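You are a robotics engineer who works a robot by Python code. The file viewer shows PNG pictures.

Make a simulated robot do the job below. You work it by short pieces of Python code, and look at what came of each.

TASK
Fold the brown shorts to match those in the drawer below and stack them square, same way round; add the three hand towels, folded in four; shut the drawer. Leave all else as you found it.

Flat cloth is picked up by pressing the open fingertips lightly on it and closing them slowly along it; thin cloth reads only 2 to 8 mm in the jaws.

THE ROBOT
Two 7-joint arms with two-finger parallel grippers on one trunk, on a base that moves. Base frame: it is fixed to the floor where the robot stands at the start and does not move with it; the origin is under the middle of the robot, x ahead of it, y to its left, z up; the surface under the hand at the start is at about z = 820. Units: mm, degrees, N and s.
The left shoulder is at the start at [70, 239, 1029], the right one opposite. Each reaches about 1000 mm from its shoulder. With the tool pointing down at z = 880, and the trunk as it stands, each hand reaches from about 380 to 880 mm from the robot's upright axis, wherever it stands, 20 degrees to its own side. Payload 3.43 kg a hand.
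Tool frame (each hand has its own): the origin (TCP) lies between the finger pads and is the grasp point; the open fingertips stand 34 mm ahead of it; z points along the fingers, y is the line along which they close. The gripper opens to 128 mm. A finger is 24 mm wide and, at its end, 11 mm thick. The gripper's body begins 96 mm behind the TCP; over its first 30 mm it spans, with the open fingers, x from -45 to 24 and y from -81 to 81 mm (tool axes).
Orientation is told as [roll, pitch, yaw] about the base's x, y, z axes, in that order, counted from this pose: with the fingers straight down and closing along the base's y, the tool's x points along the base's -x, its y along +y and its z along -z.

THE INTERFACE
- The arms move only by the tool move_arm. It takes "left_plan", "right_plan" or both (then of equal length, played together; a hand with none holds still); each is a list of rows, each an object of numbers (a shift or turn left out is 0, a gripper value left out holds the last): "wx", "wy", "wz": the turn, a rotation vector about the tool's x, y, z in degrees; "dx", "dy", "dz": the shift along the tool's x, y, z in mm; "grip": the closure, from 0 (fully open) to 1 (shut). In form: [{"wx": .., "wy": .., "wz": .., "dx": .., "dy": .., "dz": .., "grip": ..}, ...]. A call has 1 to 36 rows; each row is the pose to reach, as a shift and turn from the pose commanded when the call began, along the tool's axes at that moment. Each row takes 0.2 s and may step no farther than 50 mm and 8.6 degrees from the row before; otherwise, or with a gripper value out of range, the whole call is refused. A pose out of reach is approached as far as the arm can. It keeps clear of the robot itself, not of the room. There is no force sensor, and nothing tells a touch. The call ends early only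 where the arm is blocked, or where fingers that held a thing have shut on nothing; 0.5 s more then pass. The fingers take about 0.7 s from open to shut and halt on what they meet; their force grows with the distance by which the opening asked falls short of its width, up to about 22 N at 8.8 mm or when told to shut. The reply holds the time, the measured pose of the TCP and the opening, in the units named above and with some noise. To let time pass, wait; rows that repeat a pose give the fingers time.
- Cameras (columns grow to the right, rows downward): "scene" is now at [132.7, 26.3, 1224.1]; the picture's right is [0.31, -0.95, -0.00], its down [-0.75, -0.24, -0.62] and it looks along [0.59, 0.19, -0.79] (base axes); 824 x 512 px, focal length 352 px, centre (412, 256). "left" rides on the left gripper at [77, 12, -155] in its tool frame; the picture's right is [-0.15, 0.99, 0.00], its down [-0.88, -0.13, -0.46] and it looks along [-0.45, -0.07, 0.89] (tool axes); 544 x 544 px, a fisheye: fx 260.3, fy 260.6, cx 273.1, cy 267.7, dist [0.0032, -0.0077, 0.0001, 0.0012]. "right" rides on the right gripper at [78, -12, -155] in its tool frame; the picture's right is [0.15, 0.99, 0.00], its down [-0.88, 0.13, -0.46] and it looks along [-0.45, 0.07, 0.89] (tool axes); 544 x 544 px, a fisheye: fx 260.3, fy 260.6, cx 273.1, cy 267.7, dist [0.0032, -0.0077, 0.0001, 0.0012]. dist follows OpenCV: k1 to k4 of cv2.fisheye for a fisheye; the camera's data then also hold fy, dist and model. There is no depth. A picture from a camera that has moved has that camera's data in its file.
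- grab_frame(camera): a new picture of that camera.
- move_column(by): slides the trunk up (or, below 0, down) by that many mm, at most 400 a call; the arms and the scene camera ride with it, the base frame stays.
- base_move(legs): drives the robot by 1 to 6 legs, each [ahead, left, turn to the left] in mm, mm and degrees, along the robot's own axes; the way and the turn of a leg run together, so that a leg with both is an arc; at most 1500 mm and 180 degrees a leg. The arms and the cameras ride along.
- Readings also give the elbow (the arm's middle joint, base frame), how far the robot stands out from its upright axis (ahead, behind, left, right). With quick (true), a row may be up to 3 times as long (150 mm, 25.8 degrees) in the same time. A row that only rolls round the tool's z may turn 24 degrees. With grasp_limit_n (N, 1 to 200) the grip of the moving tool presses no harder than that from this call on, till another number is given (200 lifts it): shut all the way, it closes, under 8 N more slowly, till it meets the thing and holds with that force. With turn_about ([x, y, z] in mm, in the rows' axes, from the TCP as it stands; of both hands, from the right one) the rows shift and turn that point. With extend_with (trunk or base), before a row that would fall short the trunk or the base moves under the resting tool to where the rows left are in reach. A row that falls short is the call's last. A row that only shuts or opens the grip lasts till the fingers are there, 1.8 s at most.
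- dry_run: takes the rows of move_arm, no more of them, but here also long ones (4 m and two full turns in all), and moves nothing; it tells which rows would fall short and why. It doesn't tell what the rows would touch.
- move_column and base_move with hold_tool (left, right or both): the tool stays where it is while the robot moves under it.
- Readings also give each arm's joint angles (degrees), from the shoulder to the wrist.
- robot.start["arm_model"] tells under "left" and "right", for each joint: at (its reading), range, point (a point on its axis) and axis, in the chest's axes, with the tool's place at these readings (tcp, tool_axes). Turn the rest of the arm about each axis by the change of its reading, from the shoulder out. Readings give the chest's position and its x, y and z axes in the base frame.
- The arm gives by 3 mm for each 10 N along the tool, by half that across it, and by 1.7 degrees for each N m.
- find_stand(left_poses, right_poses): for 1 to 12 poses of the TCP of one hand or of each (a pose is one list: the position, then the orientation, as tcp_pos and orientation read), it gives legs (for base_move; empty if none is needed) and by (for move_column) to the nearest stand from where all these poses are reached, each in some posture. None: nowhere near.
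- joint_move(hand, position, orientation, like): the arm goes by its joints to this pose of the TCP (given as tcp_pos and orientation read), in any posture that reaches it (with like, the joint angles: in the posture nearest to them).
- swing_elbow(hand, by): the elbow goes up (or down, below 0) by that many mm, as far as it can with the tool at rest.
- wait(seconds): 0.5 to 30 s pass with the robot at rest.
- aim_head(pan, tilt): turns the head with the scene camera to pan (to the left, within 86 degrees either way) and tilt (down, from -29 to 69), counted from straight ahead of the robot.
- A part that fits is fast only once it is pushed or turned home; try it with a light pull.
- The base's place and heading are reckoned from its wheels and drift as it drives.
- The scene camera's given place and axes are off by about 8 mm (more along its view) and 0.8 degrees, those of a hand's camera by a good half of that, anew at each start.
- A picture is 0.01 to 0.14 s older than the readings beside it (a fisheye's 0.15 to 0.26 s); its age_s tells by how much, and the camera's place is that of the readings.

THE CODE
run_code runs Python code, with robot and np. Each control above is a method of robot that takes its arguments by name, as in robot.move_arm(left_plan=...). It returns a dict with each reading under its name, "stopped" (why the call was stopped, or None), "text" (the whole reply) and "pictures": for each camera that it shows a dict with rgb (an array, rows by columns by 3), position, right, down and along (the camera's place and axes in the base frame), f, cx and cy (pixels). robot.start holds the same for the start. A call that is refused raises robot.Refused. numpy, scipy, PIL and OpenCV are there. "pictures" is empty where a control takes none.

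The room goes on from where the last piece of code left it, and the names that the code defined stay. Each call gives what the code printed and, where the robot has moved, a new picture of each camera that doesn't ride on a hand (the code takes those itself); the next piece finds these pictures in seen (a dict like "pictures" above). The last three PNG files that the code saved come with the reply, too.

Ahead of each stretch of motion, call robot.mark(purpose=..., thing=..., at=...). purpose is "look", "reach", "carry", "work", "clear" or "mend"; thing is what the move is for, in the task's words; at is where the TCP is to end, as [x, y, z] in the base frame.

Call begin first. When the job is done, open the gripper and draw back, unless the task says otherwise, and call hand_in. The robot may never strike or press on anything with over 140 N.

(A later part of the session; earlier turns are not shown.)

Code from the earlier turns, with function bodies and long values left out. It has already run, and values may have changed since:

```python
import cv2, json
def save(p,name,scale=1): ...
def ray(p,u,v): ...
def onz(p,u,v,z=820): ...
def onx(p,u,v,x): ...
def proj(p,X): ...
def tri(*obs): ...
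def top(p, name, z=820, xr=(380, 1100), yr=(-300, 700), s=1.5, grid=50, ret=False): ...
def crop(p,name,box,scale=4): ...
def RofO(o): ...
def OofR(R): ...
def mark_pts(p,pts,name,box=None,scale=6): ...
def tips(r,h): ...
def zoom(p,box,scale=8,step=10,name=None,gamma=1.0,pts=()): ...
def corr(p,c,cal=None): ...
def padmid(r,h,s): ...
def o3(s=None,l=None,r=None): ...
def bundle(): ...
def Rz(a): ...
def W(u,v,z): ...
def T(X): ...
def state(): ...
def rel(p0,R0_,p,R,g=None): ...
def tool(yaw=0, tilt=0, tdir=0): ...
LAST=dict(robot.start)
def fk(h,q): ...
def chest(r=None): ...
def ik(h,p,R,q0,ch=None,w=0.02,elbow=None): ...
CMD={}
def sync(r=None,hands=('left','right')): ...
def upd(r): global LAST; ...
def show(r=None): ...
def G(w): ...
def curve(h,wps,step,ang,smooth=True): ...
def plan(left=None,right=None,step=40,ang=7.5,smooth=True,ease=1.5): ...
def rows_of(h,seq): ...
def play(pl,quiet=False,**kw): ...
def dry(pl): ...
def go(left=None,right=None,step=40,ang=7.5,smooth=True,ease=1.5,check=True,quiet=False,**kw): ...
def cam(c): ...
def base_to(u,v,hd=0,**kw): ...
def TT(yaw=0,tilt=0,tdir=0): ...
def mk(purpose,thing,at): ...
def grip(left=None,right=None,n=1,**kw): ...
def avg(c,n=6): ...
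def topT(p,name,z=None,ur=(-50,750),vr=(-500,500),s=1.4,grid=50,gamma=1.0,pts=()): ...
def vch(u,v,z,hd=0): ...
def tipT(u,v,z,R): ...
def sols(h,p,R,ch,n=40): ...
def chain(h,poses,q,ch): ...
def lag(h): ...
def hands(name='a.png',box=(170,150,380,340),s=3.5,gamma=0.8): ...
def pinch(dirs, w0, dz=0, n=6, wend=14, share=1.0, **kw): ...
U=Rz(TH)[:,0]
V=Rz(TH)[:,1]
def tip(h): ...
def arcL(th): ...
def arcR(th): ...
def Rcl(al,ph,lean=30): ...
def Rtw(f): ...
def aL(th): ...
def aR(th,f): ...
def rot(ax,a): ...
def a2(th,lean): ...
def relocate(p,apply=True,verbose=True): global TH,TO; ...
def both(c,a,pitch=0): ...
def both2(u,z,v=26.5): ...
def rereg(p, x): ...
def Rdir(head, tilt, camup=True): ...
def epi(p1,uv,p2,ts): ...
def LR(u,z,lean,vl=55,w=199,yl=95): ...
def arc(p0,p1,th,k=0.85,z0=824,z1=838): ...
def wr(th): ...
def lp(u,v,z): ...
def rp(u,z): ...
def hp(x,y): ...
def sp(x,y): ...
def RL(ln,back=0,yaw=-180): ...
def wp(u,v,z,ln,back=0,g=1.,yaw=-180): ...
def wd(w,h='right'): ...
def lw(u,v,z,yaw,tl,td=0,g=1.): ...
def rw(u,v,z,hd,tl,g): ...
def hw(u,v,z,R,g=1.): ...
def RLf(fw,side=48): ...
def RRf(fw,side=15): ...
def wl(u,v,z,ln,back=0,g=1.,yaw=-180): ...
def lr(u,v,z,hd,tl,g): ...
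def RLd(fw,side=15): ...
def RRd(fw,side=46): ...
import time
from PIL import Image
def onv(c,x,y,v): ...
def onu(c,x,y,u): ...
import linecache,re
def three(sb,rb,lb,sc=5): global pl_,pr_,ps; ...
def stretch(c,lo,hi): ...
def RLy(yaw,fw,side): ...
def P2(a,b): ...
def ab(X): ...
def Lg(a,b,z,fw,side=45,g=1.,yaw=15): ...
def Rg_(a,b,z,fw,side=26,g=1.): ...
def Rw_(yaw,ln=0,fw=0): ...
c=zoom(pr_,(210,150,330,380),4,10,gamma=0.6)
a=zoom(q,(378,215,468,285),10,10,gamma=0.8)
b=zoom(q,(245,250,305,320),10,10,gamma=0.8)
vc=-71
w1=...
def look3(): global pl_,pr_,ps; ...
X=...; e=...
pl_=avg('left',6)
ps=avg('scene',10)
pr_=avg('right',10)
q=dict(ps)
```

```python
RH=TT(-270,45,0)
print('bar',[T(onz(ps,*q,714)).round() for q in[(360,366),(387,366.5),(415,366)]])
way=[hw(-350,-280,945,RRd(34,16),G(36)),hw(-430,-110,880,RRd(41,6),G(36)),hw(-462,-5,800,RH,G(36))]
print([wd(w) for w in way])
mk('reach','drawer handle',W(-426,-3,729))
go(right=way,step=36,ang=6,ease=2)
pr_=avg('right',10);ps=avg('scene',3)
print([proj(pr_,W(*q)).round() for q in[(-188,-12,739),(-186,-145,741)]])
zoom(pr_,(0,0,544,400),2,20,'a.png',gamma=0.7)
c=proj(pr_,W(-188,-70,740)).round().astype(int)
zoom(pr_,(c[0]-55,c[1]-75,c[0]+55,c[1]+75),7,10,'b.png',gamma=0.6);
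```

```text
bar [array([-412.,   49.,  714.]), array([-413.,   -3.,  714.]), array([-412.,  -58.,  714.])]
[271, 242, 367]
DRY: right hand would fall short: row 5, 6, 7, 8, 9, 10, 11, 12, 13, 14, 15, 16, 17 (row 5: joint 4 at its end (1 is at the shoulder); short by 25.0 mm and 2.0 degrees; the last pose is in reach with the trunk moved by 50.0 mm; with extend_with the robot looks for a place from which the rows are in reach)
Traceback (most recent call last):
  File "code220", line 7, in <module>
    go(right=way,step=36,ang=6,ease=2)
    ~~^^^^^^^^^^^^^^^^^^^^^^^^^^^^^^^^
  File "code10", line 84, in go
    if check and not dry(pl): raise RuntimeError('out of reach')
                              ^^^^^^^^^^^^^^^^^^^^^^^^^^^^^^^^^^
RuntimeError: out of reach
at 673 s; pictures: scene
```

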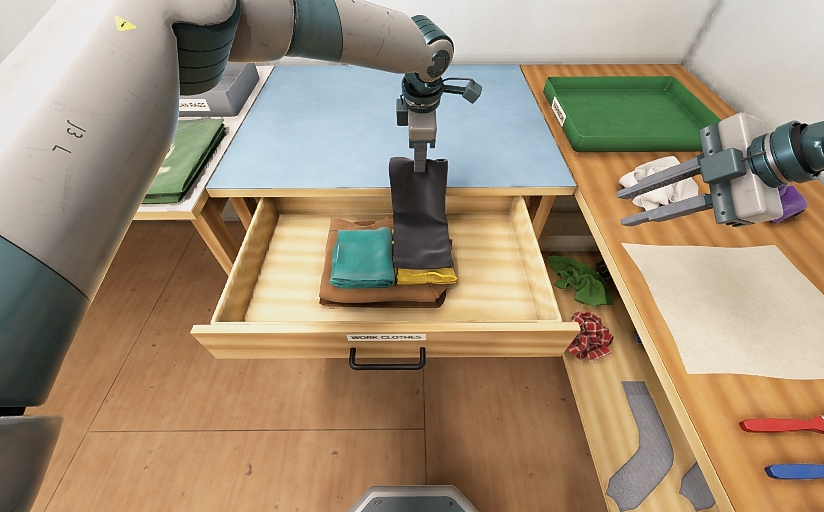

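```python
way=[hw(-285,-240,905,RRd(24,12),G(36)),hw(-378,-62,835,RRd(28,3),G(36)),hw(-455,-5,798,RH,G(36))]
pl=plan(right=way,step=36,ang=6,ease=2)
print([wd(w) for w in pl['right']])
if dry(pl):
    mk('reach','drawer handle',W(-426,-3,729));play(pl)
    pr_=avg('right',10);ps=avg('scene',3)
    print([proj(pr_,W(*q)).round() for q in[(-188,-12,739),(-186,-145,741)]])
    zoom(pr_,(0,0,544,400),2,20,'a.png',gamma=0.7)
    c=proj(pr_,W(-188,-70,740)).round().astype(int)
    zoom(pr_,(c[0]-55,c[1]-75,c[0]+55,c[1]+75),7,10,'b.png',gamma=0.6)
```

```text
[432, 416, 401, 387, 376, 369, 361, 353, 348, 346, 346, 349, 352, 350, 354, 364, 370]
DRY: right hand would fall short: row 11, 12, 13, 14, 15, 16, 17 (row 11: joint 6, 7 at its end (1 is at the shoulder); short by 22.0 mm and 1.0 degrees; the last pose is in reach with the trunk moved by 50.0 mm; with extend_with the robot looks for a place from which the rows are in reach)
at 673 s; pictures: scene
```

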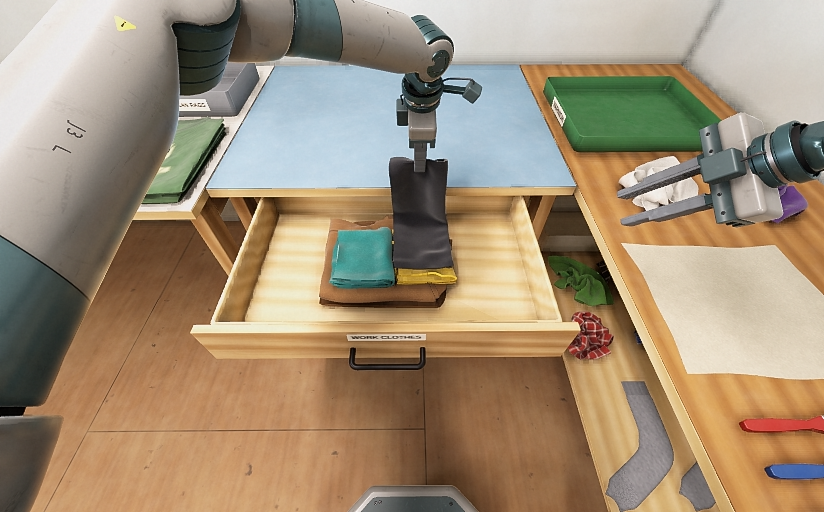

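```python
RH=TT(-90,45,0)
way=[hw(-285,-240,905,rot(V,-24)@TT(45,12,90),G(36)),hw(-378,-62,838,rot(V,-28)@TT(-25,3,90),G(36)),hw(-452,-5,790,RH,G(36))]
pl=plan(right=way,step=36,ang=7.8,ease=2)
print([wd(w) for w in pl['right']])
if dry(pl):
    mk('reach','drawer handle',W(-426,-3,729));play(pl)
    pr_=avg('right',10);ps=avg('scene',3)
    print([proj(pr_,W(*q)).round() for q in[(-188,-12,739),(-186,-145,741)]])
    zoom(pr_,(0,0,544,400),2,20,'a.png',gamma=0.7)
    c=proj(pr_,W(-188,-70,740)).round().astype(int)
    zoom(pr_,(c[0]-55,c[1]-75,c[0]+55,c[1]+75),7,10,'b.png',gamma=0.6)
```

```text
[431, 414, 398, 385, 376, 370, 367, 359, 351, 345, 341, 340, 340, 342, 346, 350, 349, 346, 346, 347, 350, 355, 360, 367, 372, 375]
DRY: right hand would fall short: row 6, 7, 8, 9, 10, 11, 12, 13, 14, 15, 16, 17, 18, 19, 20, 21, 22, 23, 24, 25, 26 (row 6: joint 6, 7 at its end (1 is at the shoulder); short by 10.0 mm and 3.0 degrees; the last pose is in reach with the trunk moved by 50.0 mm; with extend_with the robot looks for a place from which the rows are in reach)
at 673 s; pictures: scene
```

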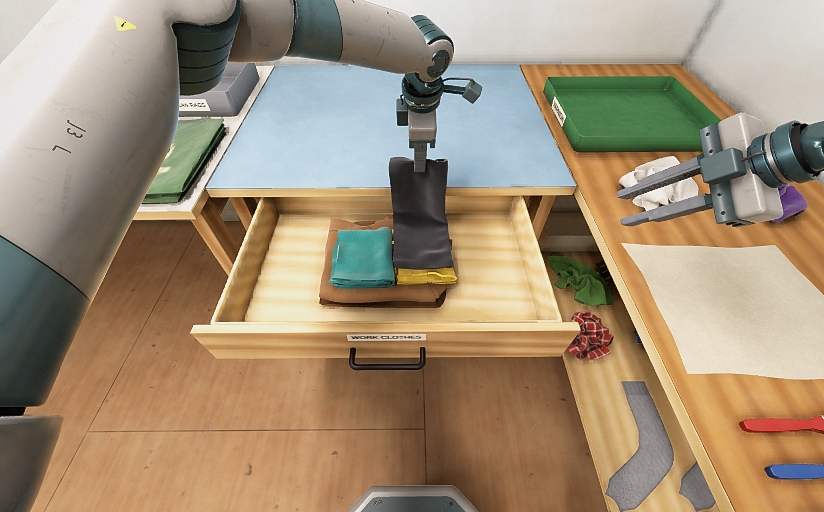

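```python
way=[hw(-280,-240,905,rot(V,-24)@TT(160,12,90),G(36)),hw(-375,-62,838,rot(V,-28)@TT(225,3,90),G(36)),hw(-452,-5,790,RH,G(36))]
pl=plan(right=way,step=36,ang=7.8,ease=2)
print([wd(w) for w in pl['right']])
if dry(pl):
    mk('reach','drawer handle',W(-426,-3,729));play(pl)
    pr_=avg('right',10);ps=avg('scene',3)
    print([proj(pr_,W(*q)).round() for q in[(-188,-12,739),(-186,-145,741)]])
    zoom(pr_,(0,0,544,400),2,20,'a.png',gamma=0.7)
    c=proj(pr_,W(-188,-70,740)).round().astype(int)
    zoom(pr_,(c[0]-55,c[1]-75,c[0]+55,c[1]+75),7,10,'b.png',gamma=0.6)
```

```text
[437, 431, 424, 417, 409, 401, 393, 385, 378, 372, 368, 363, 359, 355, 352, 351, 352, 352, 353, 355, 357, 361, 365, 369, 373, 375]
DRY: right hand would fall short: row 25, 26 (row 25: joint 4, 5, 7 at its end (1 is at the shoulder); short by 10.0 mm and 180.0 degrees; the last pose is in reach with the trunk moved by 50.0 mm; with extend_with the robot looks for a place from which the rows are in reach)
at 673 s; pictures: scene
```

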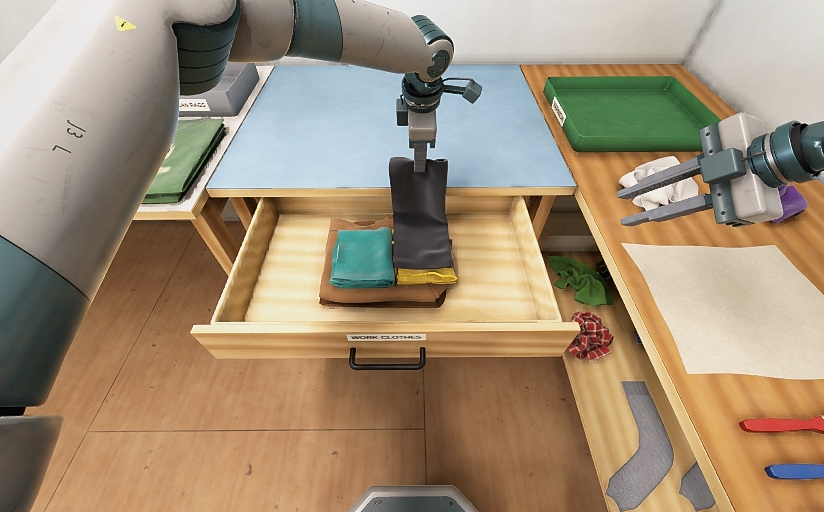

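```python
def trial(tl,yaw_mid=225,zmid=838):
    R=TT(-90,tl,0);z=R[:,2];bar=W(-413,-3,714);tcp=bar-z*20
    way=[hw(-280,-240,905,rot(V,-22)@TT(160,12,90),G(36)),hw(-385,-62,zmid,rot(V,-min(26,tl))@TT(yaw_mid,3,90),G(36)),(tcp-z*60,R,G(36)),(tcp,R,G(36)),(tcp+U*378,R,1.)]
    pl=plan(right=way,step=45,ang=8,ease=1)
    print(tl,[wd(w) for w in way],len(pl['right']),dry(pl))
for tl in(25,32,38): trial(tl)
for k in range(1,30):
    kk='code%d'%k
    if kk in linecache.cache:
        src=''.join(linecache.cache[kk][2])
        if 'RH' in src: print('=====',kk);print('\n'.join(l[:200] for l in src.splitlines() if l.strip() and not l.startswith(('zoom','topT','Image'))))
```

```text
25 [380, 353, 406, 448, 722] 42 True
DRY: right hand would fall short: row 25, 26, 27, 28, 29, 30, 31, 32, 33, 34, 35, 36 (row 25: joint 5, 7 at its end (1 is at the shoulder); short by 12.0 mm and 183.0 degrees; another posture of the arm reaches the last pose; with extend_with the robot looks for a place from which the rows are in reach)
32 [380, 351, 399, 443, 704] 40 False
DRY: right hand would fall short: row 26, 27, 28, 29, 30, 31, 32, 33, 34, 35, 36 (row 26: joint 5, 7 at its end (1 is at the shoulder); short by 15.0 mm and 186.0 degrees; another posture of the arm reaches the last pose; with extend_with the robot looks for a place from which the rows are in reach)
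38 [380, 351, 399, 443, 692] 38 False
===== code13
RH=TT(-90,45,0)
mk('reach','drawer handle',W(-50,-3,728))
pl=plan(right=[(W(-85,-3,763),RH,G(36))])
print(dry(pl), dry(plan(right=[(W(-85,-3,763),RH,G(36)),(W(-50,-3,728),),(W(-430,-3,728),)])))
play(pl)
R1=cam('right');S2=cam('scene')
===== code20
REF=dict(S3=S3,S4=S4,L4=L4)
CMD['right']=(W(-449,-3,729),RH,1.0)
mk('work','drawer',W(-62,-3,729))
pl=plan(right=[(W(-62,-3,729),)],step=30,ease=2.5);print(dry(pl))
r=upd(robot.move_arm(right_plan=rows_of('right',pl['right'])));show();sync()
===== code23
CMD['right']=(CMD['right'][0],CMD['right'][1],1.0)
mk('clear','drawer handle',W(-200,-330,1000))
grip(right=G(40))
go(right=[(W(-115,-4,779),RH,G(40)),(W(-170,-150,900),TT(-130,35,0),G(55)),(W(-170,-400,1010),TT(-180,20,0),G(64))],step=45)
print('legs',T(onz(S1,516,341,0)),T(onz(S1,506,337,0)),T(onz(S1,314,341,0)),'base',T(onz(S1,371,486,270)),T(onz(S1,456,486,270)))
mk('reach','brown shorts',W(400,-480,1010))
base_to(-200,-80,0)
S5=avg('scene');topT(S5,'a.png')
at 673 s; pictures: scene
```

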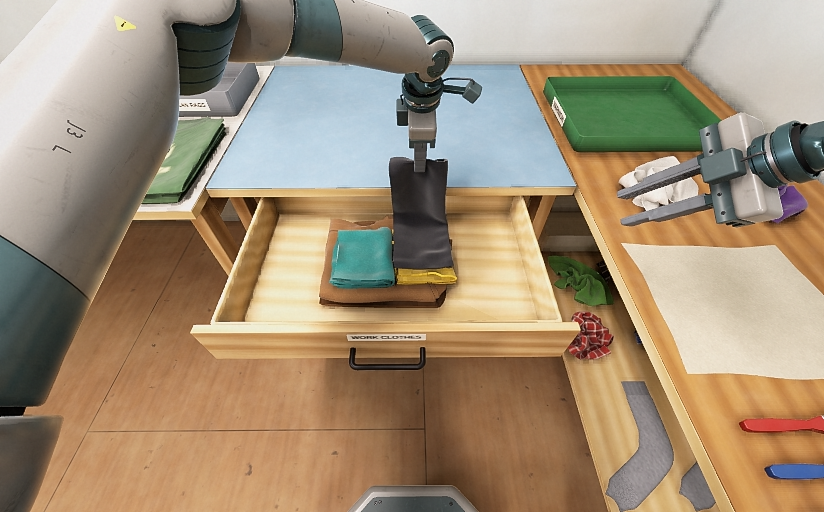

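```python
vc=-72
w2=[lw(-24,vc,894,90,16,0),lw(-46,vc,875,90,19,0),lw(-85,vc,860,90,24,0),lw(-112,vc,842,90,29,0)]
mk('work','hand towel (grey): second fold',lw(-167,vc,770,90,42,0)[0])
go(left=w2,step=14,ang=5,ease=2)
time.sleep(0.5)
look3()
```

```text
left T [-130.   -72.4  873.7] o [-29.1  -0.1  90.1] w 7.0 q [ 80.  13. -90.  93.  51. -83. 173.] elbowT [-337.  254. 1102.]
right T [-275.8 -413.1 1012.5] o [-30.1 -20.9 101.3] w 34.8 q [ 116.   79. -115.  122.  -85.   52.  125.] elbowT [-656. -703. 1214.]
t 675.5 baseT [-825.6  -49.9] -0.2 chest z 1177.7 stopped None
at 676 s; pictures: scene, a.png, b.png
```

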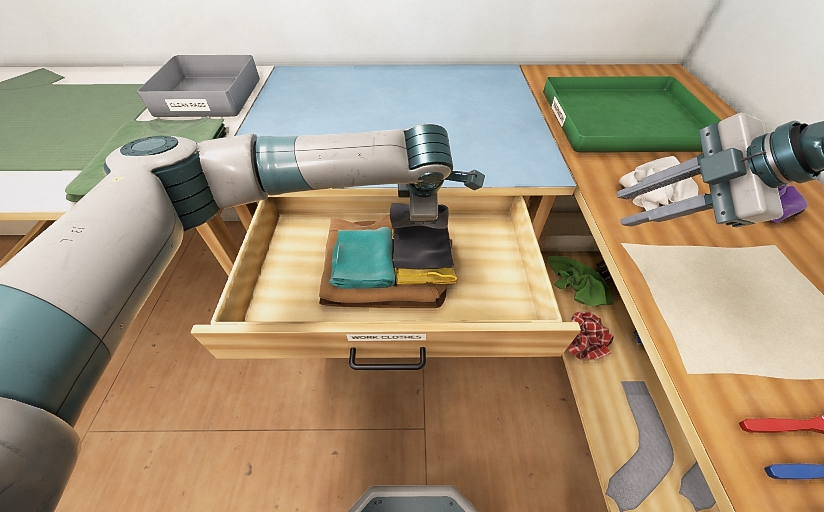

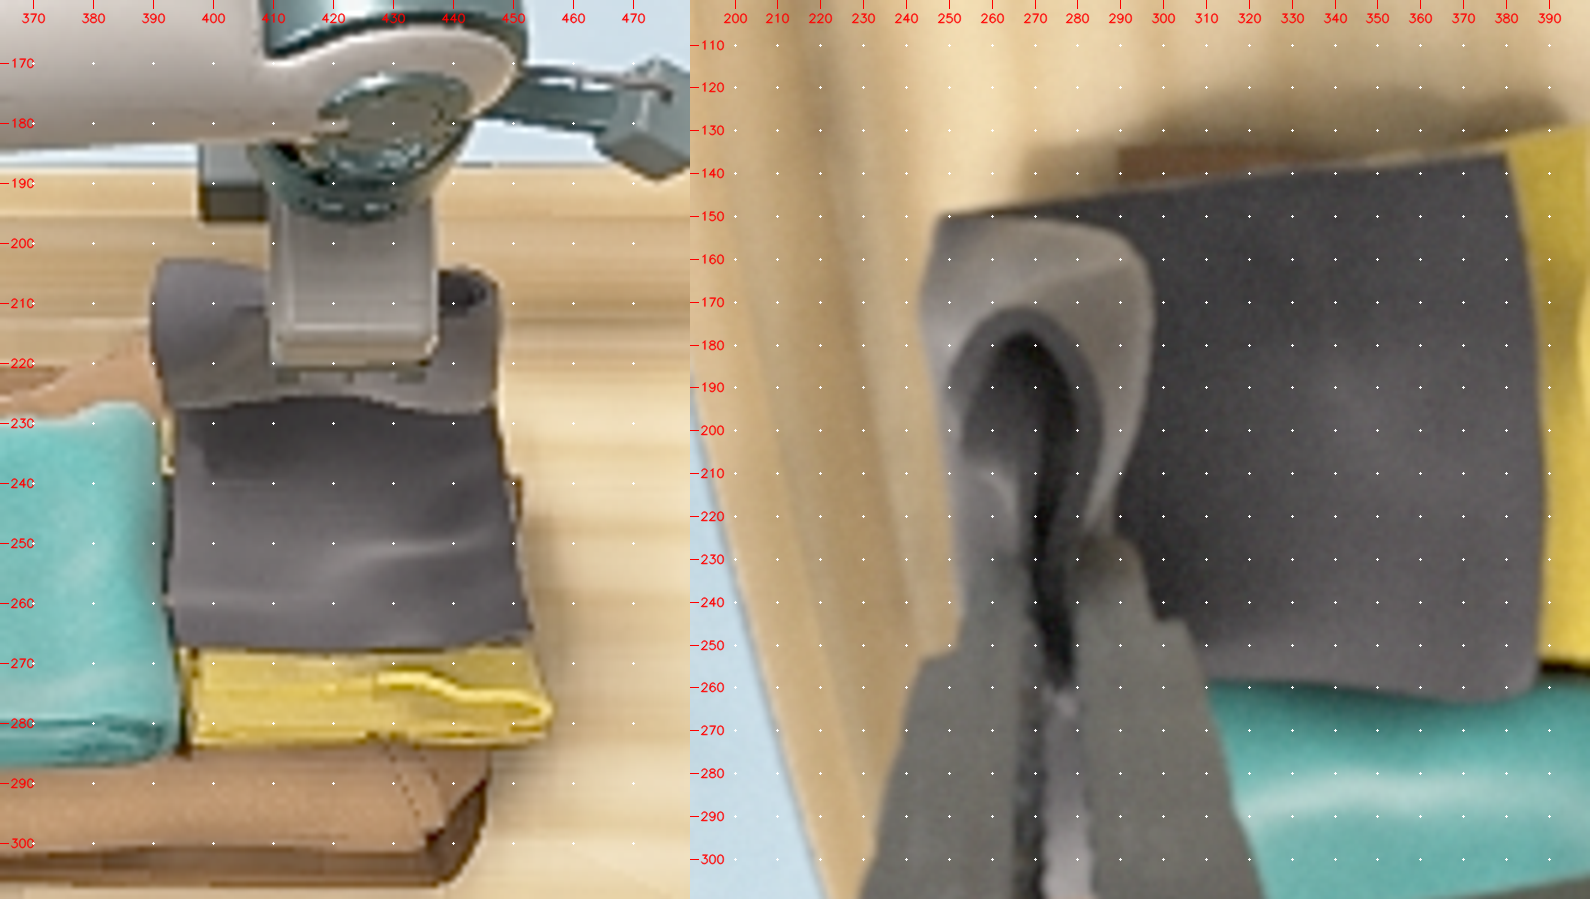

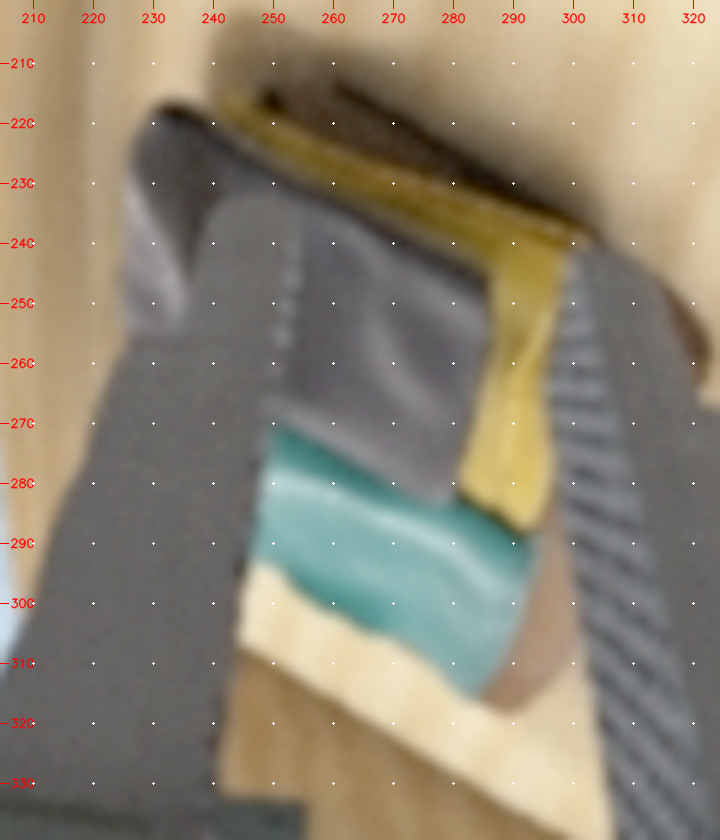

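```python
X,e=tri((pr_,231.5,218),(pl_,248,150));print('apex R',T(X),e)
print([T(onz(pl_,*q,z)).round() for q in[(248,150),(243,175),(251,230)] for z in(735,750)])
for fw in (34,38,42):
    w=[lw(-142,vc,812,90,(29+fw)/2,0),lw(-160,vc,786,90,fw-2,0),lw(-167,vc,770,90,fw,0),lw(-220,vc,830,90,fw,0)]
    print(fw,dry(plan(left=w,step=20)))
```

```text
apex R [ -29.9 -143.5  736.9] [1.9, 1.9]
[array([ -26., -144.,  735.]), array([ -37., -144.,  750.]), array([ -12., -113.,  735.]), array([ -23., -114.,  750.]), array([ -9., -36., 735.]), array([-21., -43., 750.])]
34 True
38 True
42 True
at 676 s; pictures: scene
```

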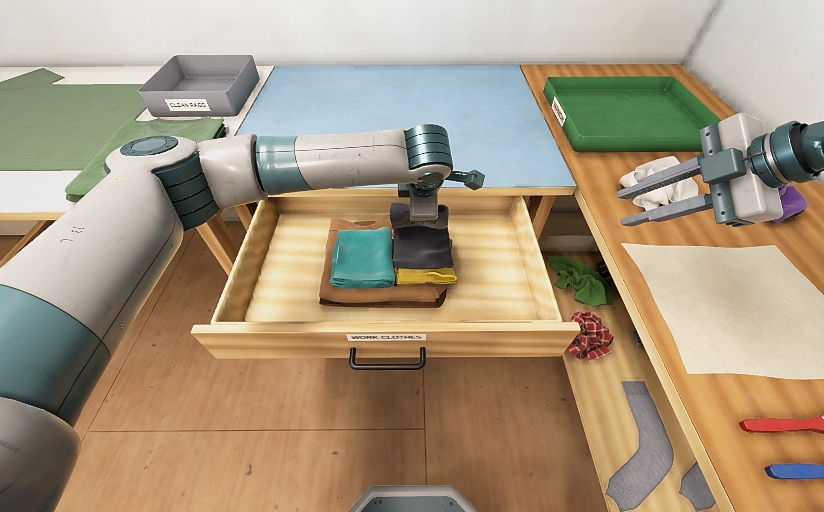

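```python
w=[lw(-141,vc,813,90,35,0),lw(-161,vc,786,90,40,0),lw(-170,vc,769,90,42,0)]
go(left=w,step=14,ang=5,ease=1.5,quiet=True)
u0,z0=-170,769
way=[lw(u0-1,vc,z0+3,90,42,0,G(20)),lw(u0-8,vc,z0+9,90,42,0,G(34)),lw(u0-34,vc,z0+25,90,42,0,G(40)),lw(u0-62,vc+10,z0+70,84,38,0,G(40)),lw(-215,110,930,45,25,-20,G(40))]
mk('clear','hand towel (grey)',way[-1][0])
pl=plan(left=way[:3],step=12,ang=5,ease=0)
pl['left']=[(CMD['left'][0],CMD['left'][1],G(15))]+pl['left']
sv=CMD['left'];CMD['left']=pl['left'][-1];p2=plan(left=way[3:],step=34,ang=7,ease=1.5);CMD['left']=sv
pl['left']+=p2['left']
if dry(pl): play(pl)
time.sleep(0.5)
ps=avg('scene',6);pl_=avg('left',4);pr_=avg('right',6)
zoom(ps,(310,195,470,315),8,10,'a.png',gamma=0.7);zoom(pr_,(205,200,325,340),6,10,'b.png',gamma=0.6);zoom(pl_,(60,60,400,340),3,20,'c.png',gamma=0.7);
```

```text
left T [-229.5  114.4  962.5] o [-23.  -10.5  47. ] w 40.0 q [ 66.  40. -58. 123.  61. -98. 116.] elbowT [-433.  445. 1051.]
right T [-275.8 -413.4 1012.3] o [-30.1 -20.9 101.3] w 34.8 q [ 116.   79. -115.  122.  -84.   52.  125.] elbowT [-656. -703. 1214.]
t 682.6 baseT [-825.6  -49.9] -0.2 chest z 1177.3 stopped None
at 683 s; pictures: scene, a.png, b.png, c.png
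```

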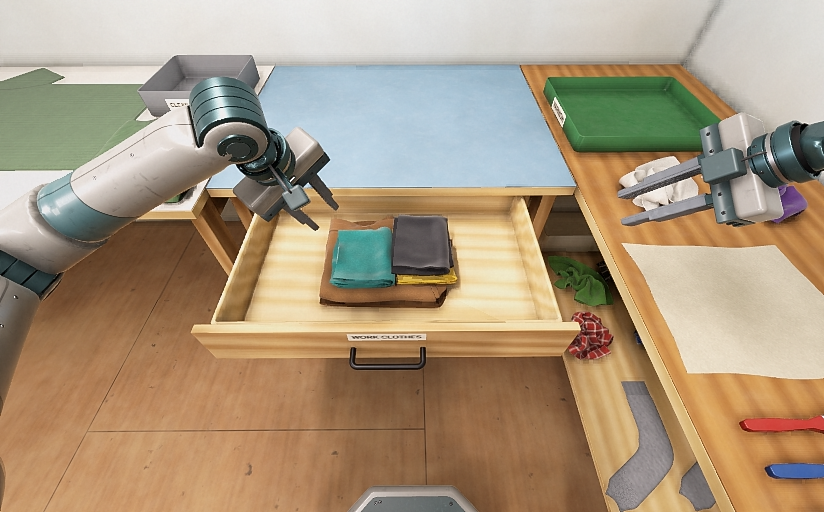

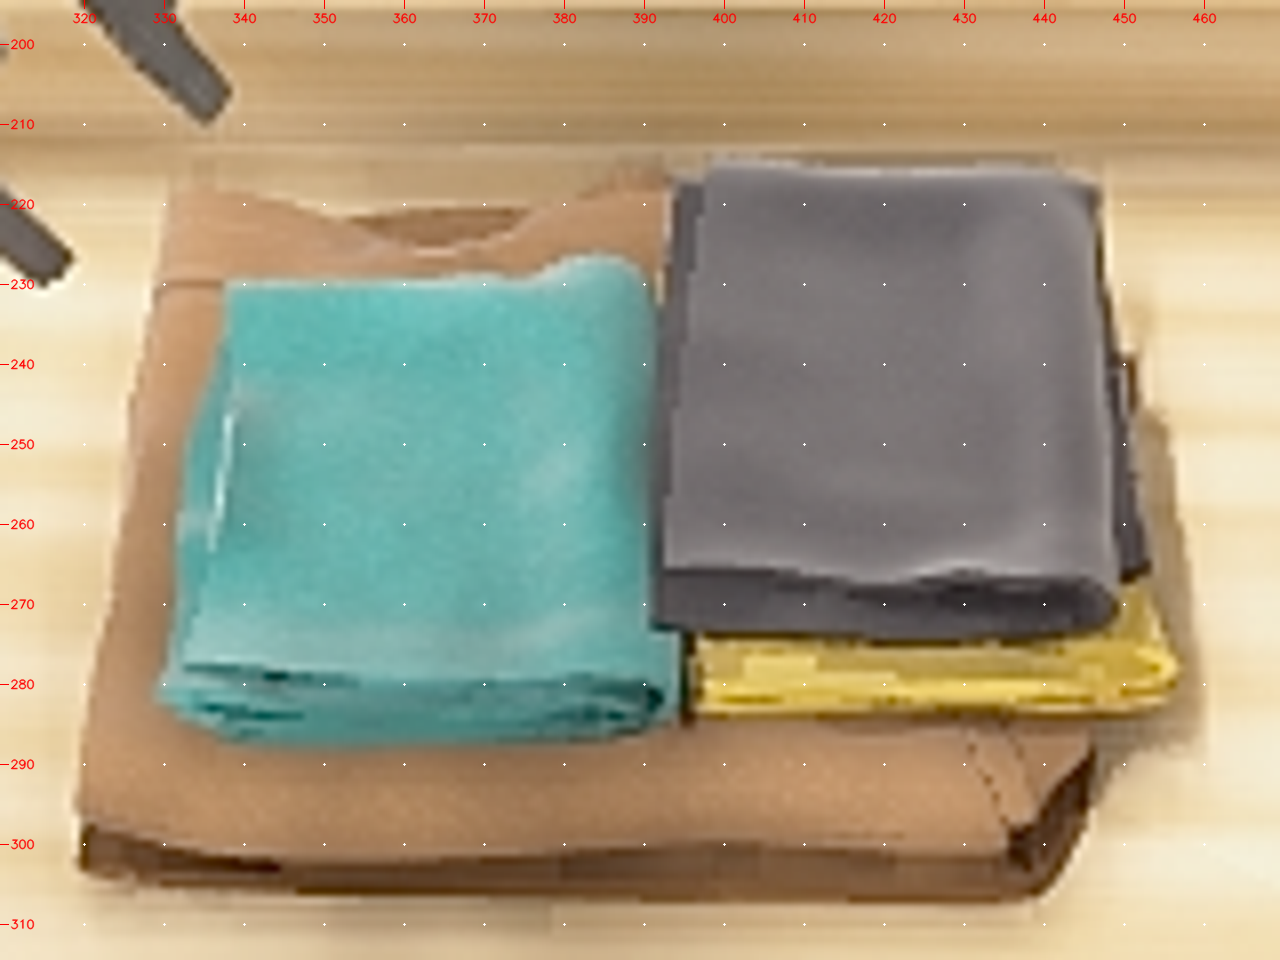

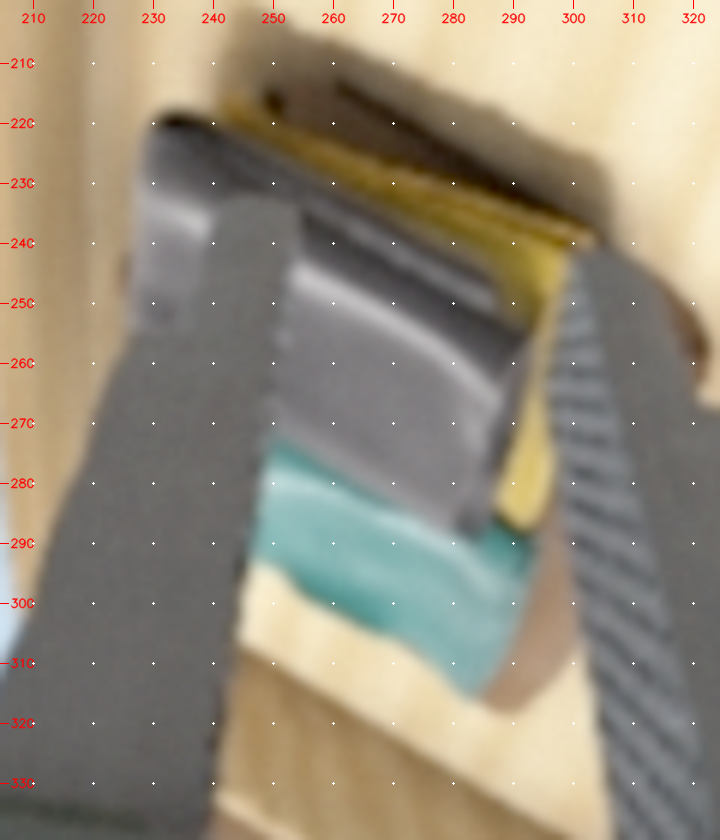

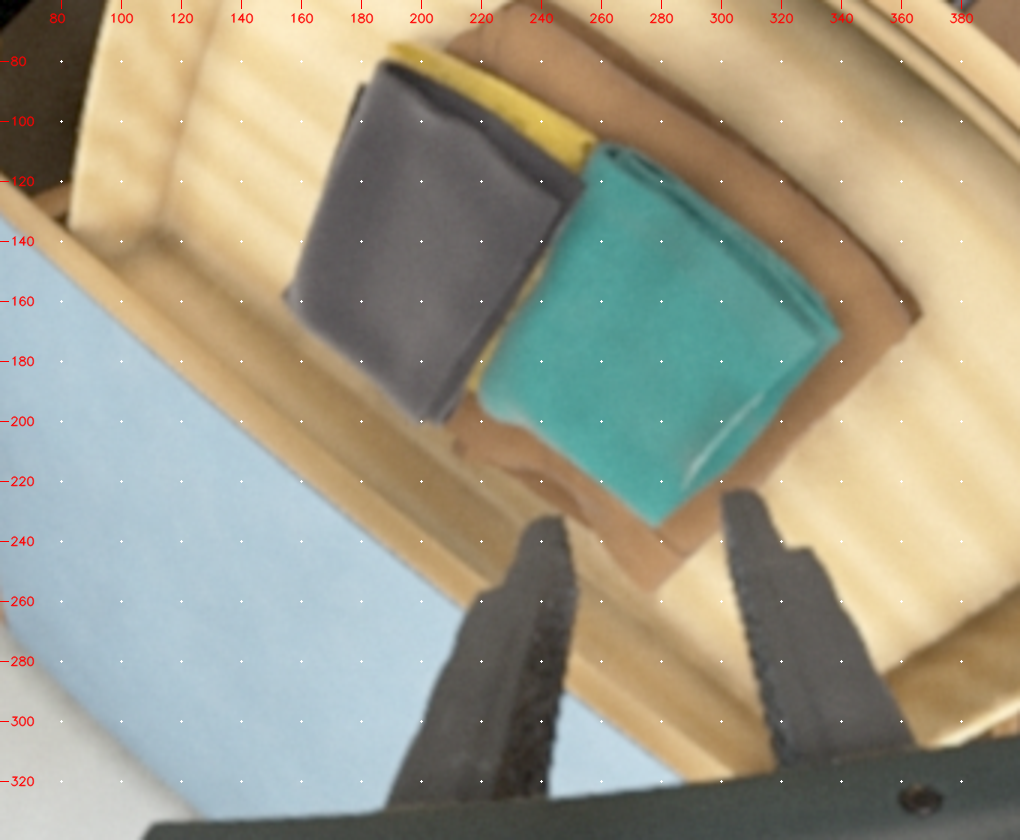

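```python
for nm,ob in [('top NL',[(ps,392.7,265.5),(pl_,247,127),(pr_,281,288)]),('3rd NL',[(ps,390.5,273),(pl_,254.5,120.5)]),('top N hump',[(ps,432,266),(pl_,203,97)]),('NR',[(ps,449,271),(pl_,187,80.5),(pr_,293,256)]),('far L',[(ps,399,215.3),(pl_,201,198)]),('tail R',[(ps,453,266),(pl_,181,88)])]:
    X,e=tri(*ob);print(nm,T(X).round(),e)
print('far edge top',[onu(ps,x,y,u).round() for x,y in((400,215),(420,216),(440,215.5)) for u in(-30,-40)])
print('spine highlight by right cam',[onv(pr_,x,y,v).round() for x,y in((232,234),(256,245),(275,256),(286,265)) for v in(-115,-125)])
```

```text
top NL [-196.  -10.  750.] [3.0, 1.3, 4.2]
3rd NL [-209.   -6.  747.] [1.6, 1.6]
top N hump [-192.  -98.  746.] [0.7, 0.7]
NR [-204. -137.  746.] [1.0, 2.3, 1.4]
far L [-29. -20. 749.] [1.5, 1.5]
tail R [-182. -149.  735.] [1.2, 1.2]
far edge top [array([-30., -23., 753.]), array([-40., -24., 762.]), array([-30., -75., 749.]), array([-40., -74., 758.]), array([ -30., -126.,  750.]), array([ -40., -125.,  760.])]
spine highlight by right cam [array([ -48., -115.,  755.]), array([ -54., -125.,  763.]), array([-114., -115.,  750.]), array([-119., -125.,  758.]), array([-167., -115.,  751.]), array([-170., -125.,  760.]), array([-200., -115.,  759.]), array([-203., -125.,  767.])]
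at 683 s; pictures: none, as the robot has not moved
```

```python
RH=TT(-90,25,0);zH=RH[:,2];bar=W(-413,-3,714);tcp=bar-zH*20
Rw=[hw(-280,-240,905,rot(V,-22)@TT(160,12,90),G(34)),hw(-392,-62,838,rot(V,-25)@TT(228,3,90),G(32)),(tcp-zH*55,RH,G(31))]
Lw=[lw(-250,240,965,25,22,-10,G(44)),lw(-290,340,985,5,18,0,G(50)),lw(-300,370,990,0,16,0,G(56))]
pl=plan(left=Lw,right=Rw,step=38,ang=7.8,ease=2)
if dry(pl):
    mk('reach','drawer handle',tcp);play(pl)
    pr_=avg('right',6);ps=avg('scene',3)
    zoom(pr_,(130,100,430,380),3.4,20,'a.png',gamma=0.7,pts=[W(-413,v,714) for v in(-50,-25,-3,20,45)])
```

```text
left T [-310.7  369.8 1023.4] o [ -0.1 -16.3   0.3] w 55.1 q [ 70.  74. -53. 125.  83. -97.  48.] elbowT [-609.  593. 1148.]
right T [-445.6   -3.4  782.6] o [ 25.3   0.1 -89.9] w 32.0 q [  94.  -10. -129.  129. -129.   79.   60.] elbowT [-340. -189. 1189.]
t 689.2 baseT [-825.6  -49.9] -0.2 chest z 1178.9 stopped None
at 689 s; pictures: scene, a.png
```

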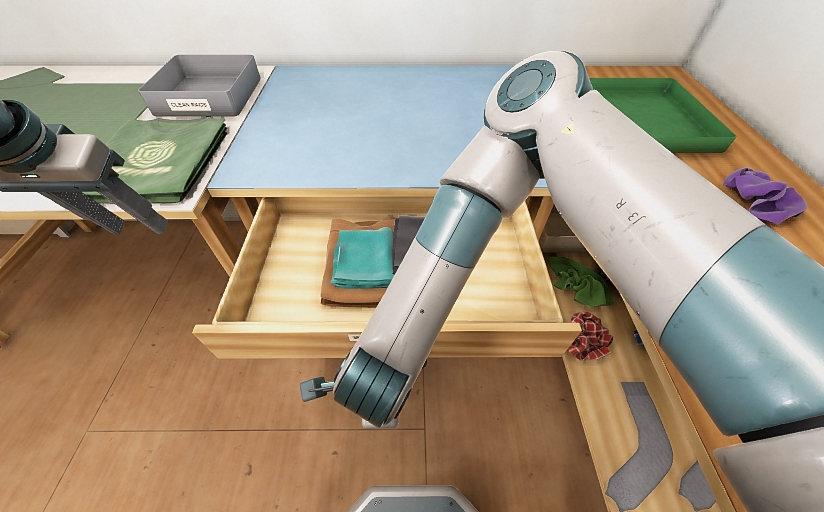

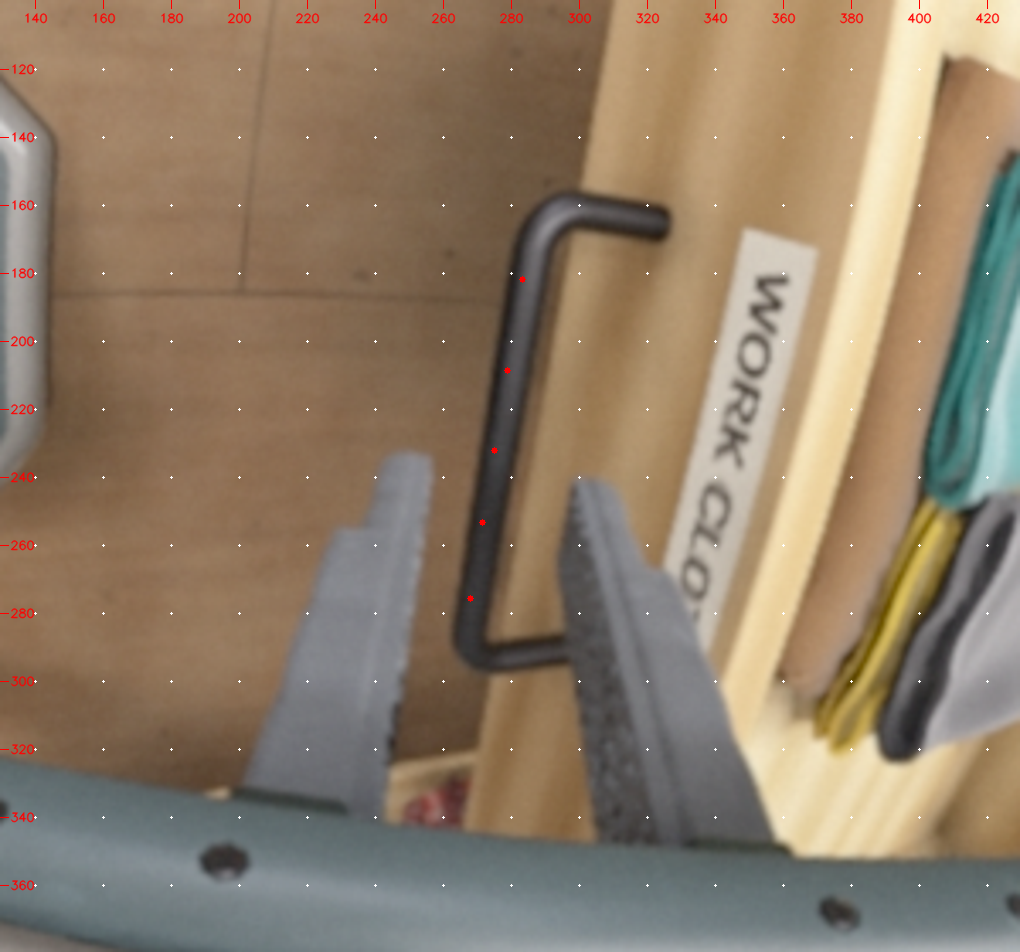

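```python
pr_=avg('right',12)
def persp(p,eye_to,fov_mm,size=(1400,700),name='a.png',gamma=0.7):
    o=np.asarray(p['position'],float);f=eye_to-o;dist=np.linalg.norm(f);f/=dist
    r=np.cross(f,[0,0,1.]);r/=np.linalg.norm(r);dn=np.cross(f,r);s=fov_mm/size[0]
    xs=(np.arange(size[0])-size[0]/2)*s;ys=(np.arange(size[1])-size[1]/2)*s
    X=eye_to+xs[None,:,None]*r+ys[:,None,None]*dn
    uv=np.nan_to_num(proj(p,X),nan=-100).astype(np.float32)
    im=cv2.remap(np.asarray(p['rgb']).astype(np.uint8),uv[...,0],uv[...,1],cv2.INTER_CUBIC)
    Image.fromarray((255*(im/255.)**gamma).astype(np.uint8)).save(name)
persp(pr_,W(-180,0,735),460)
pl_=avg('left',8);persp(pl_,W(-140,0,730),480,(1200,800),'b.png')
```

```text
at 689 s; pictures: a.png, b.png
```

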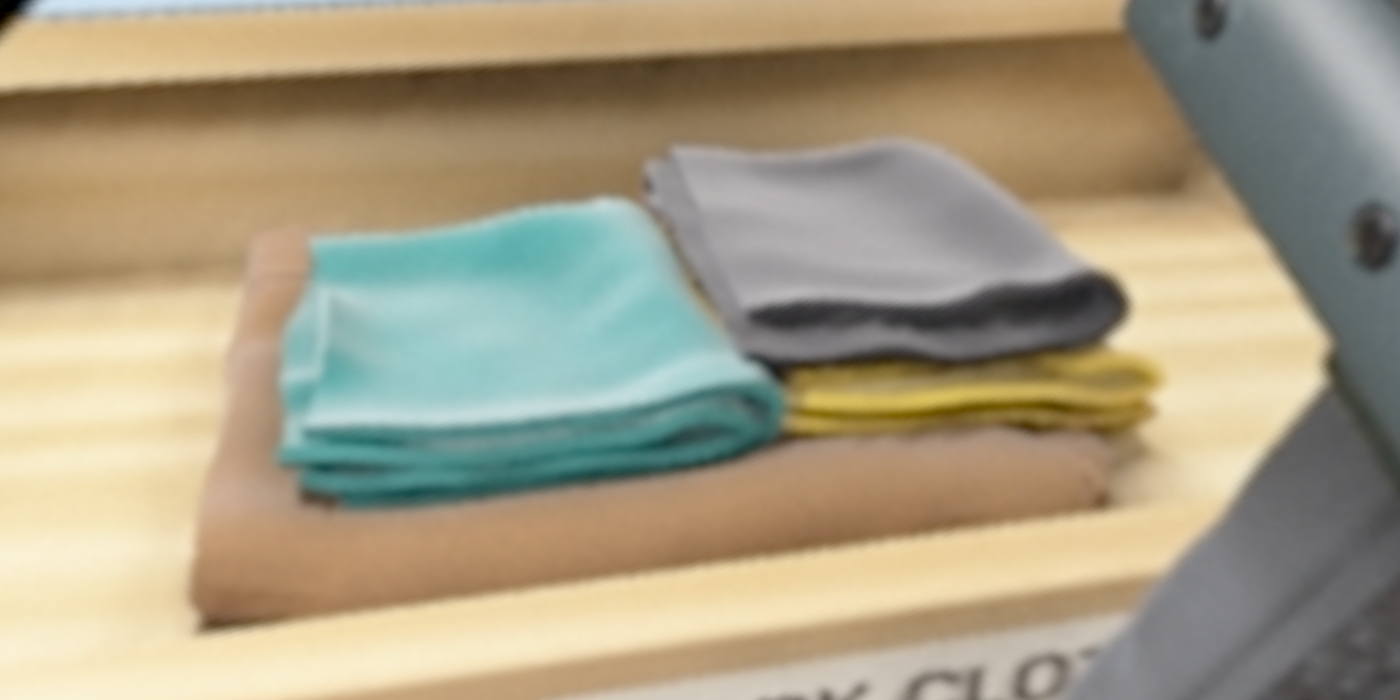

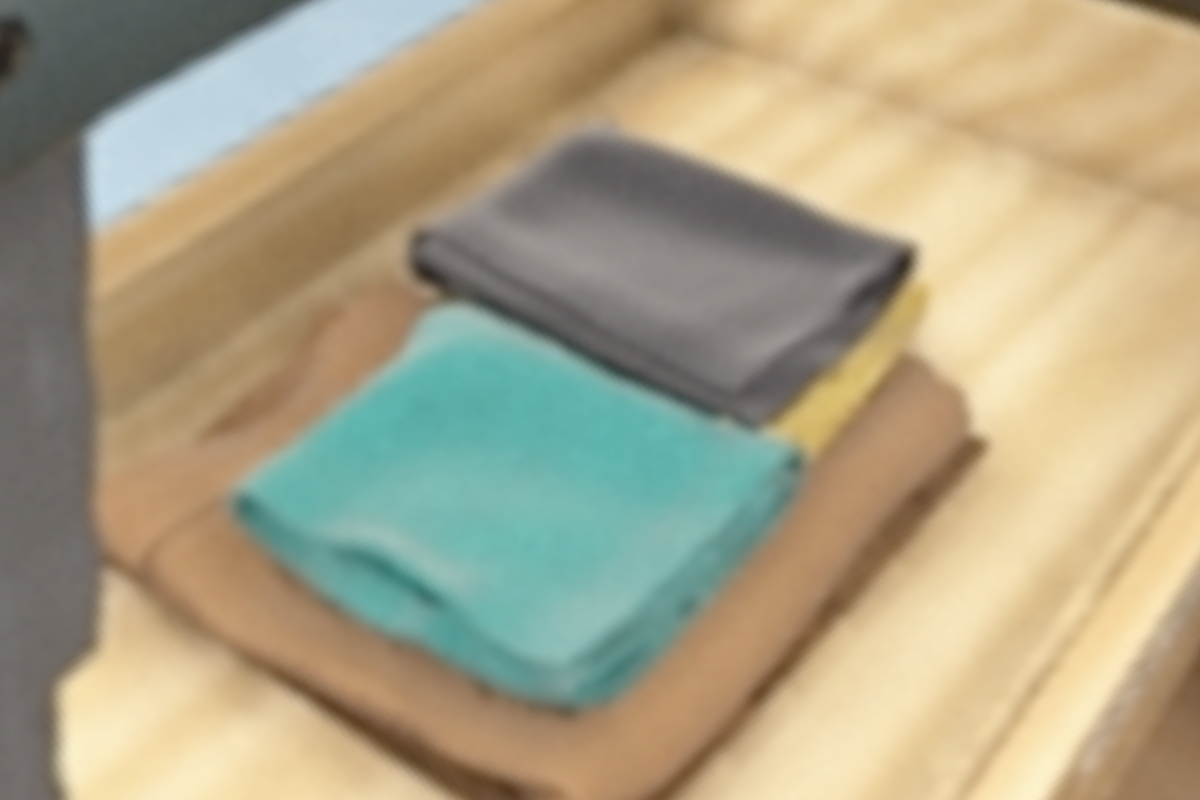

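```python
tcp=W(-412,-3,714)-zH*20
go(right=[(tcp,RH,G(30))],step=22,quiet=True);print(lag('right'))
grip(right=1.0);print(LAST['right_grip_width'],lag('right'))
mk('work','drawer: shut',tcp+U*375)
go(right=[(tcp+U*362,RH,1.0)],step=20,ease=4)
print(lag('right'),LAST['right_grip_width'])
pr_=avg('right',4);ps=avg('scene',3)
zoom(pr_,(130,60,480,380),3,20,'a.png',gamma=0.7);zoom(ps,(190,150,610,290),3.5,20,'b.png',gamma=0.8);
```

```text
[-1.  -0.2  1.1]
11.7 [ 0.1 -0.2  1.4]
left T [-311.2  368.7 1024.4] o [ -0.1 -16.3   0.2] w 55.1 q [ 70.  74. -53. 125.  83. -97.  48.] elbowT [-609.  593. 1146.]
right T [-63.2  -4.4 733.4] o [ 24.5  -0.3 -89.8] w 11.7 q [  84.   -2. -123.   60. -106.   50.  -13.] elbowT [-335. -244. 1118.]
t 696.3 baseT [-825.6  -49.9] -0.2 chest z 1176.6 stopped None
[-4.7 -1.4  1.3] 11.7
at 696 s; pictures: scene, a.png, b.png
```

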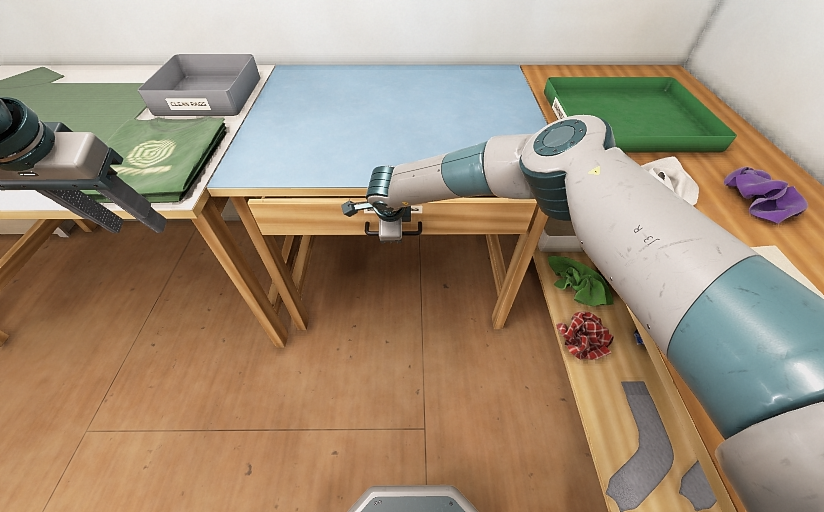

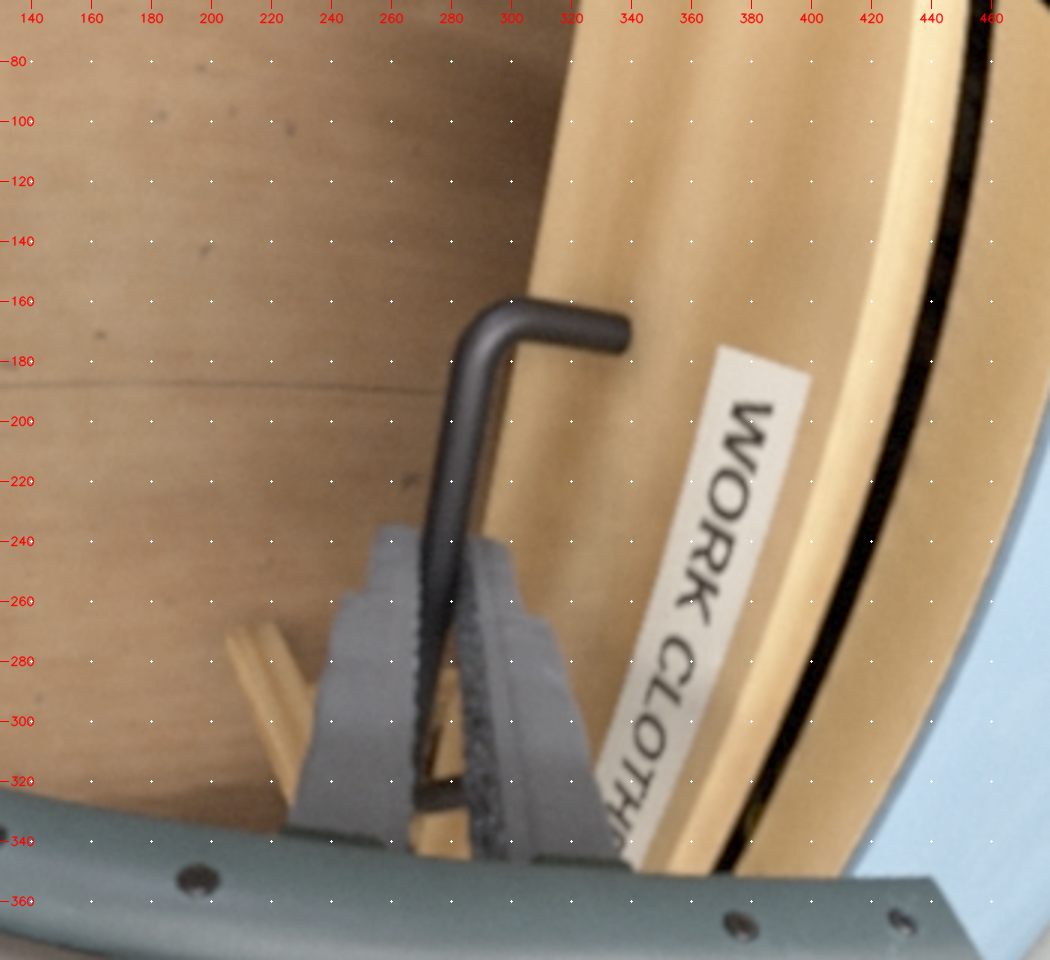

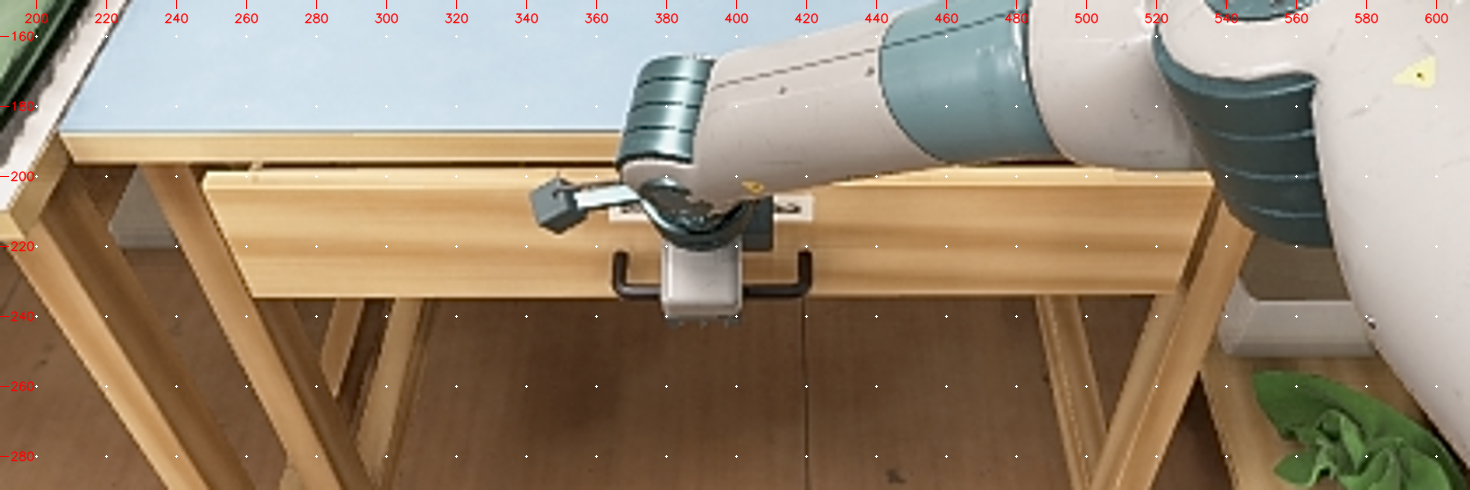

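```python
go(right=[(CMD['right'][0]+U*21,RH,1.0)],step=7,ease=1.5)
print(lag('right'),LAST['right_grip_width'])
pr_=avg('right',4);ps=avg('scene',6)
zoom(pr_,(130,60,480,380),3,20,'a.png',gamma=0.7);zoom(ps,(190,150,610,290),3.5,20,'b.png',gamma=0.8)
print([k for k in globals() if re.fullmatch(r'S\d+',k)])
```

```text
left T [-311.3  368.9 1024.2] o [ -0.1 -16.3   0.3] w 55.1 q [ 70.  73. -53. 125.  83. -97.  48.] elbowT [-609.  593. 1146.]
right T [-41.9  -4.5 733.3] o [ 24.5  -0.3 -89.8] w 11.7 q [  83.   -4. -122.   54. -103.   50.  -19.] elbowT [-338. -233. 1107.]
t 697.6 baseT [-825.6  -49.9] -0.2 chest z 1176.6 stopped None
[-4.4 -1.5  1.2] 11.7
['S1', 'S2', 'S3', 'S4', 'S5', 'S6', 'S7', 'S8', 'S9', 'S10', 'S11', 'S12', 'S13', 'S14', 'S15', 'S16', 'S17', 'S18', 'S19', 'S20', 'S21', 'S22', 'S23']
at 698 s; pictures: scene, a.png, b.png
```

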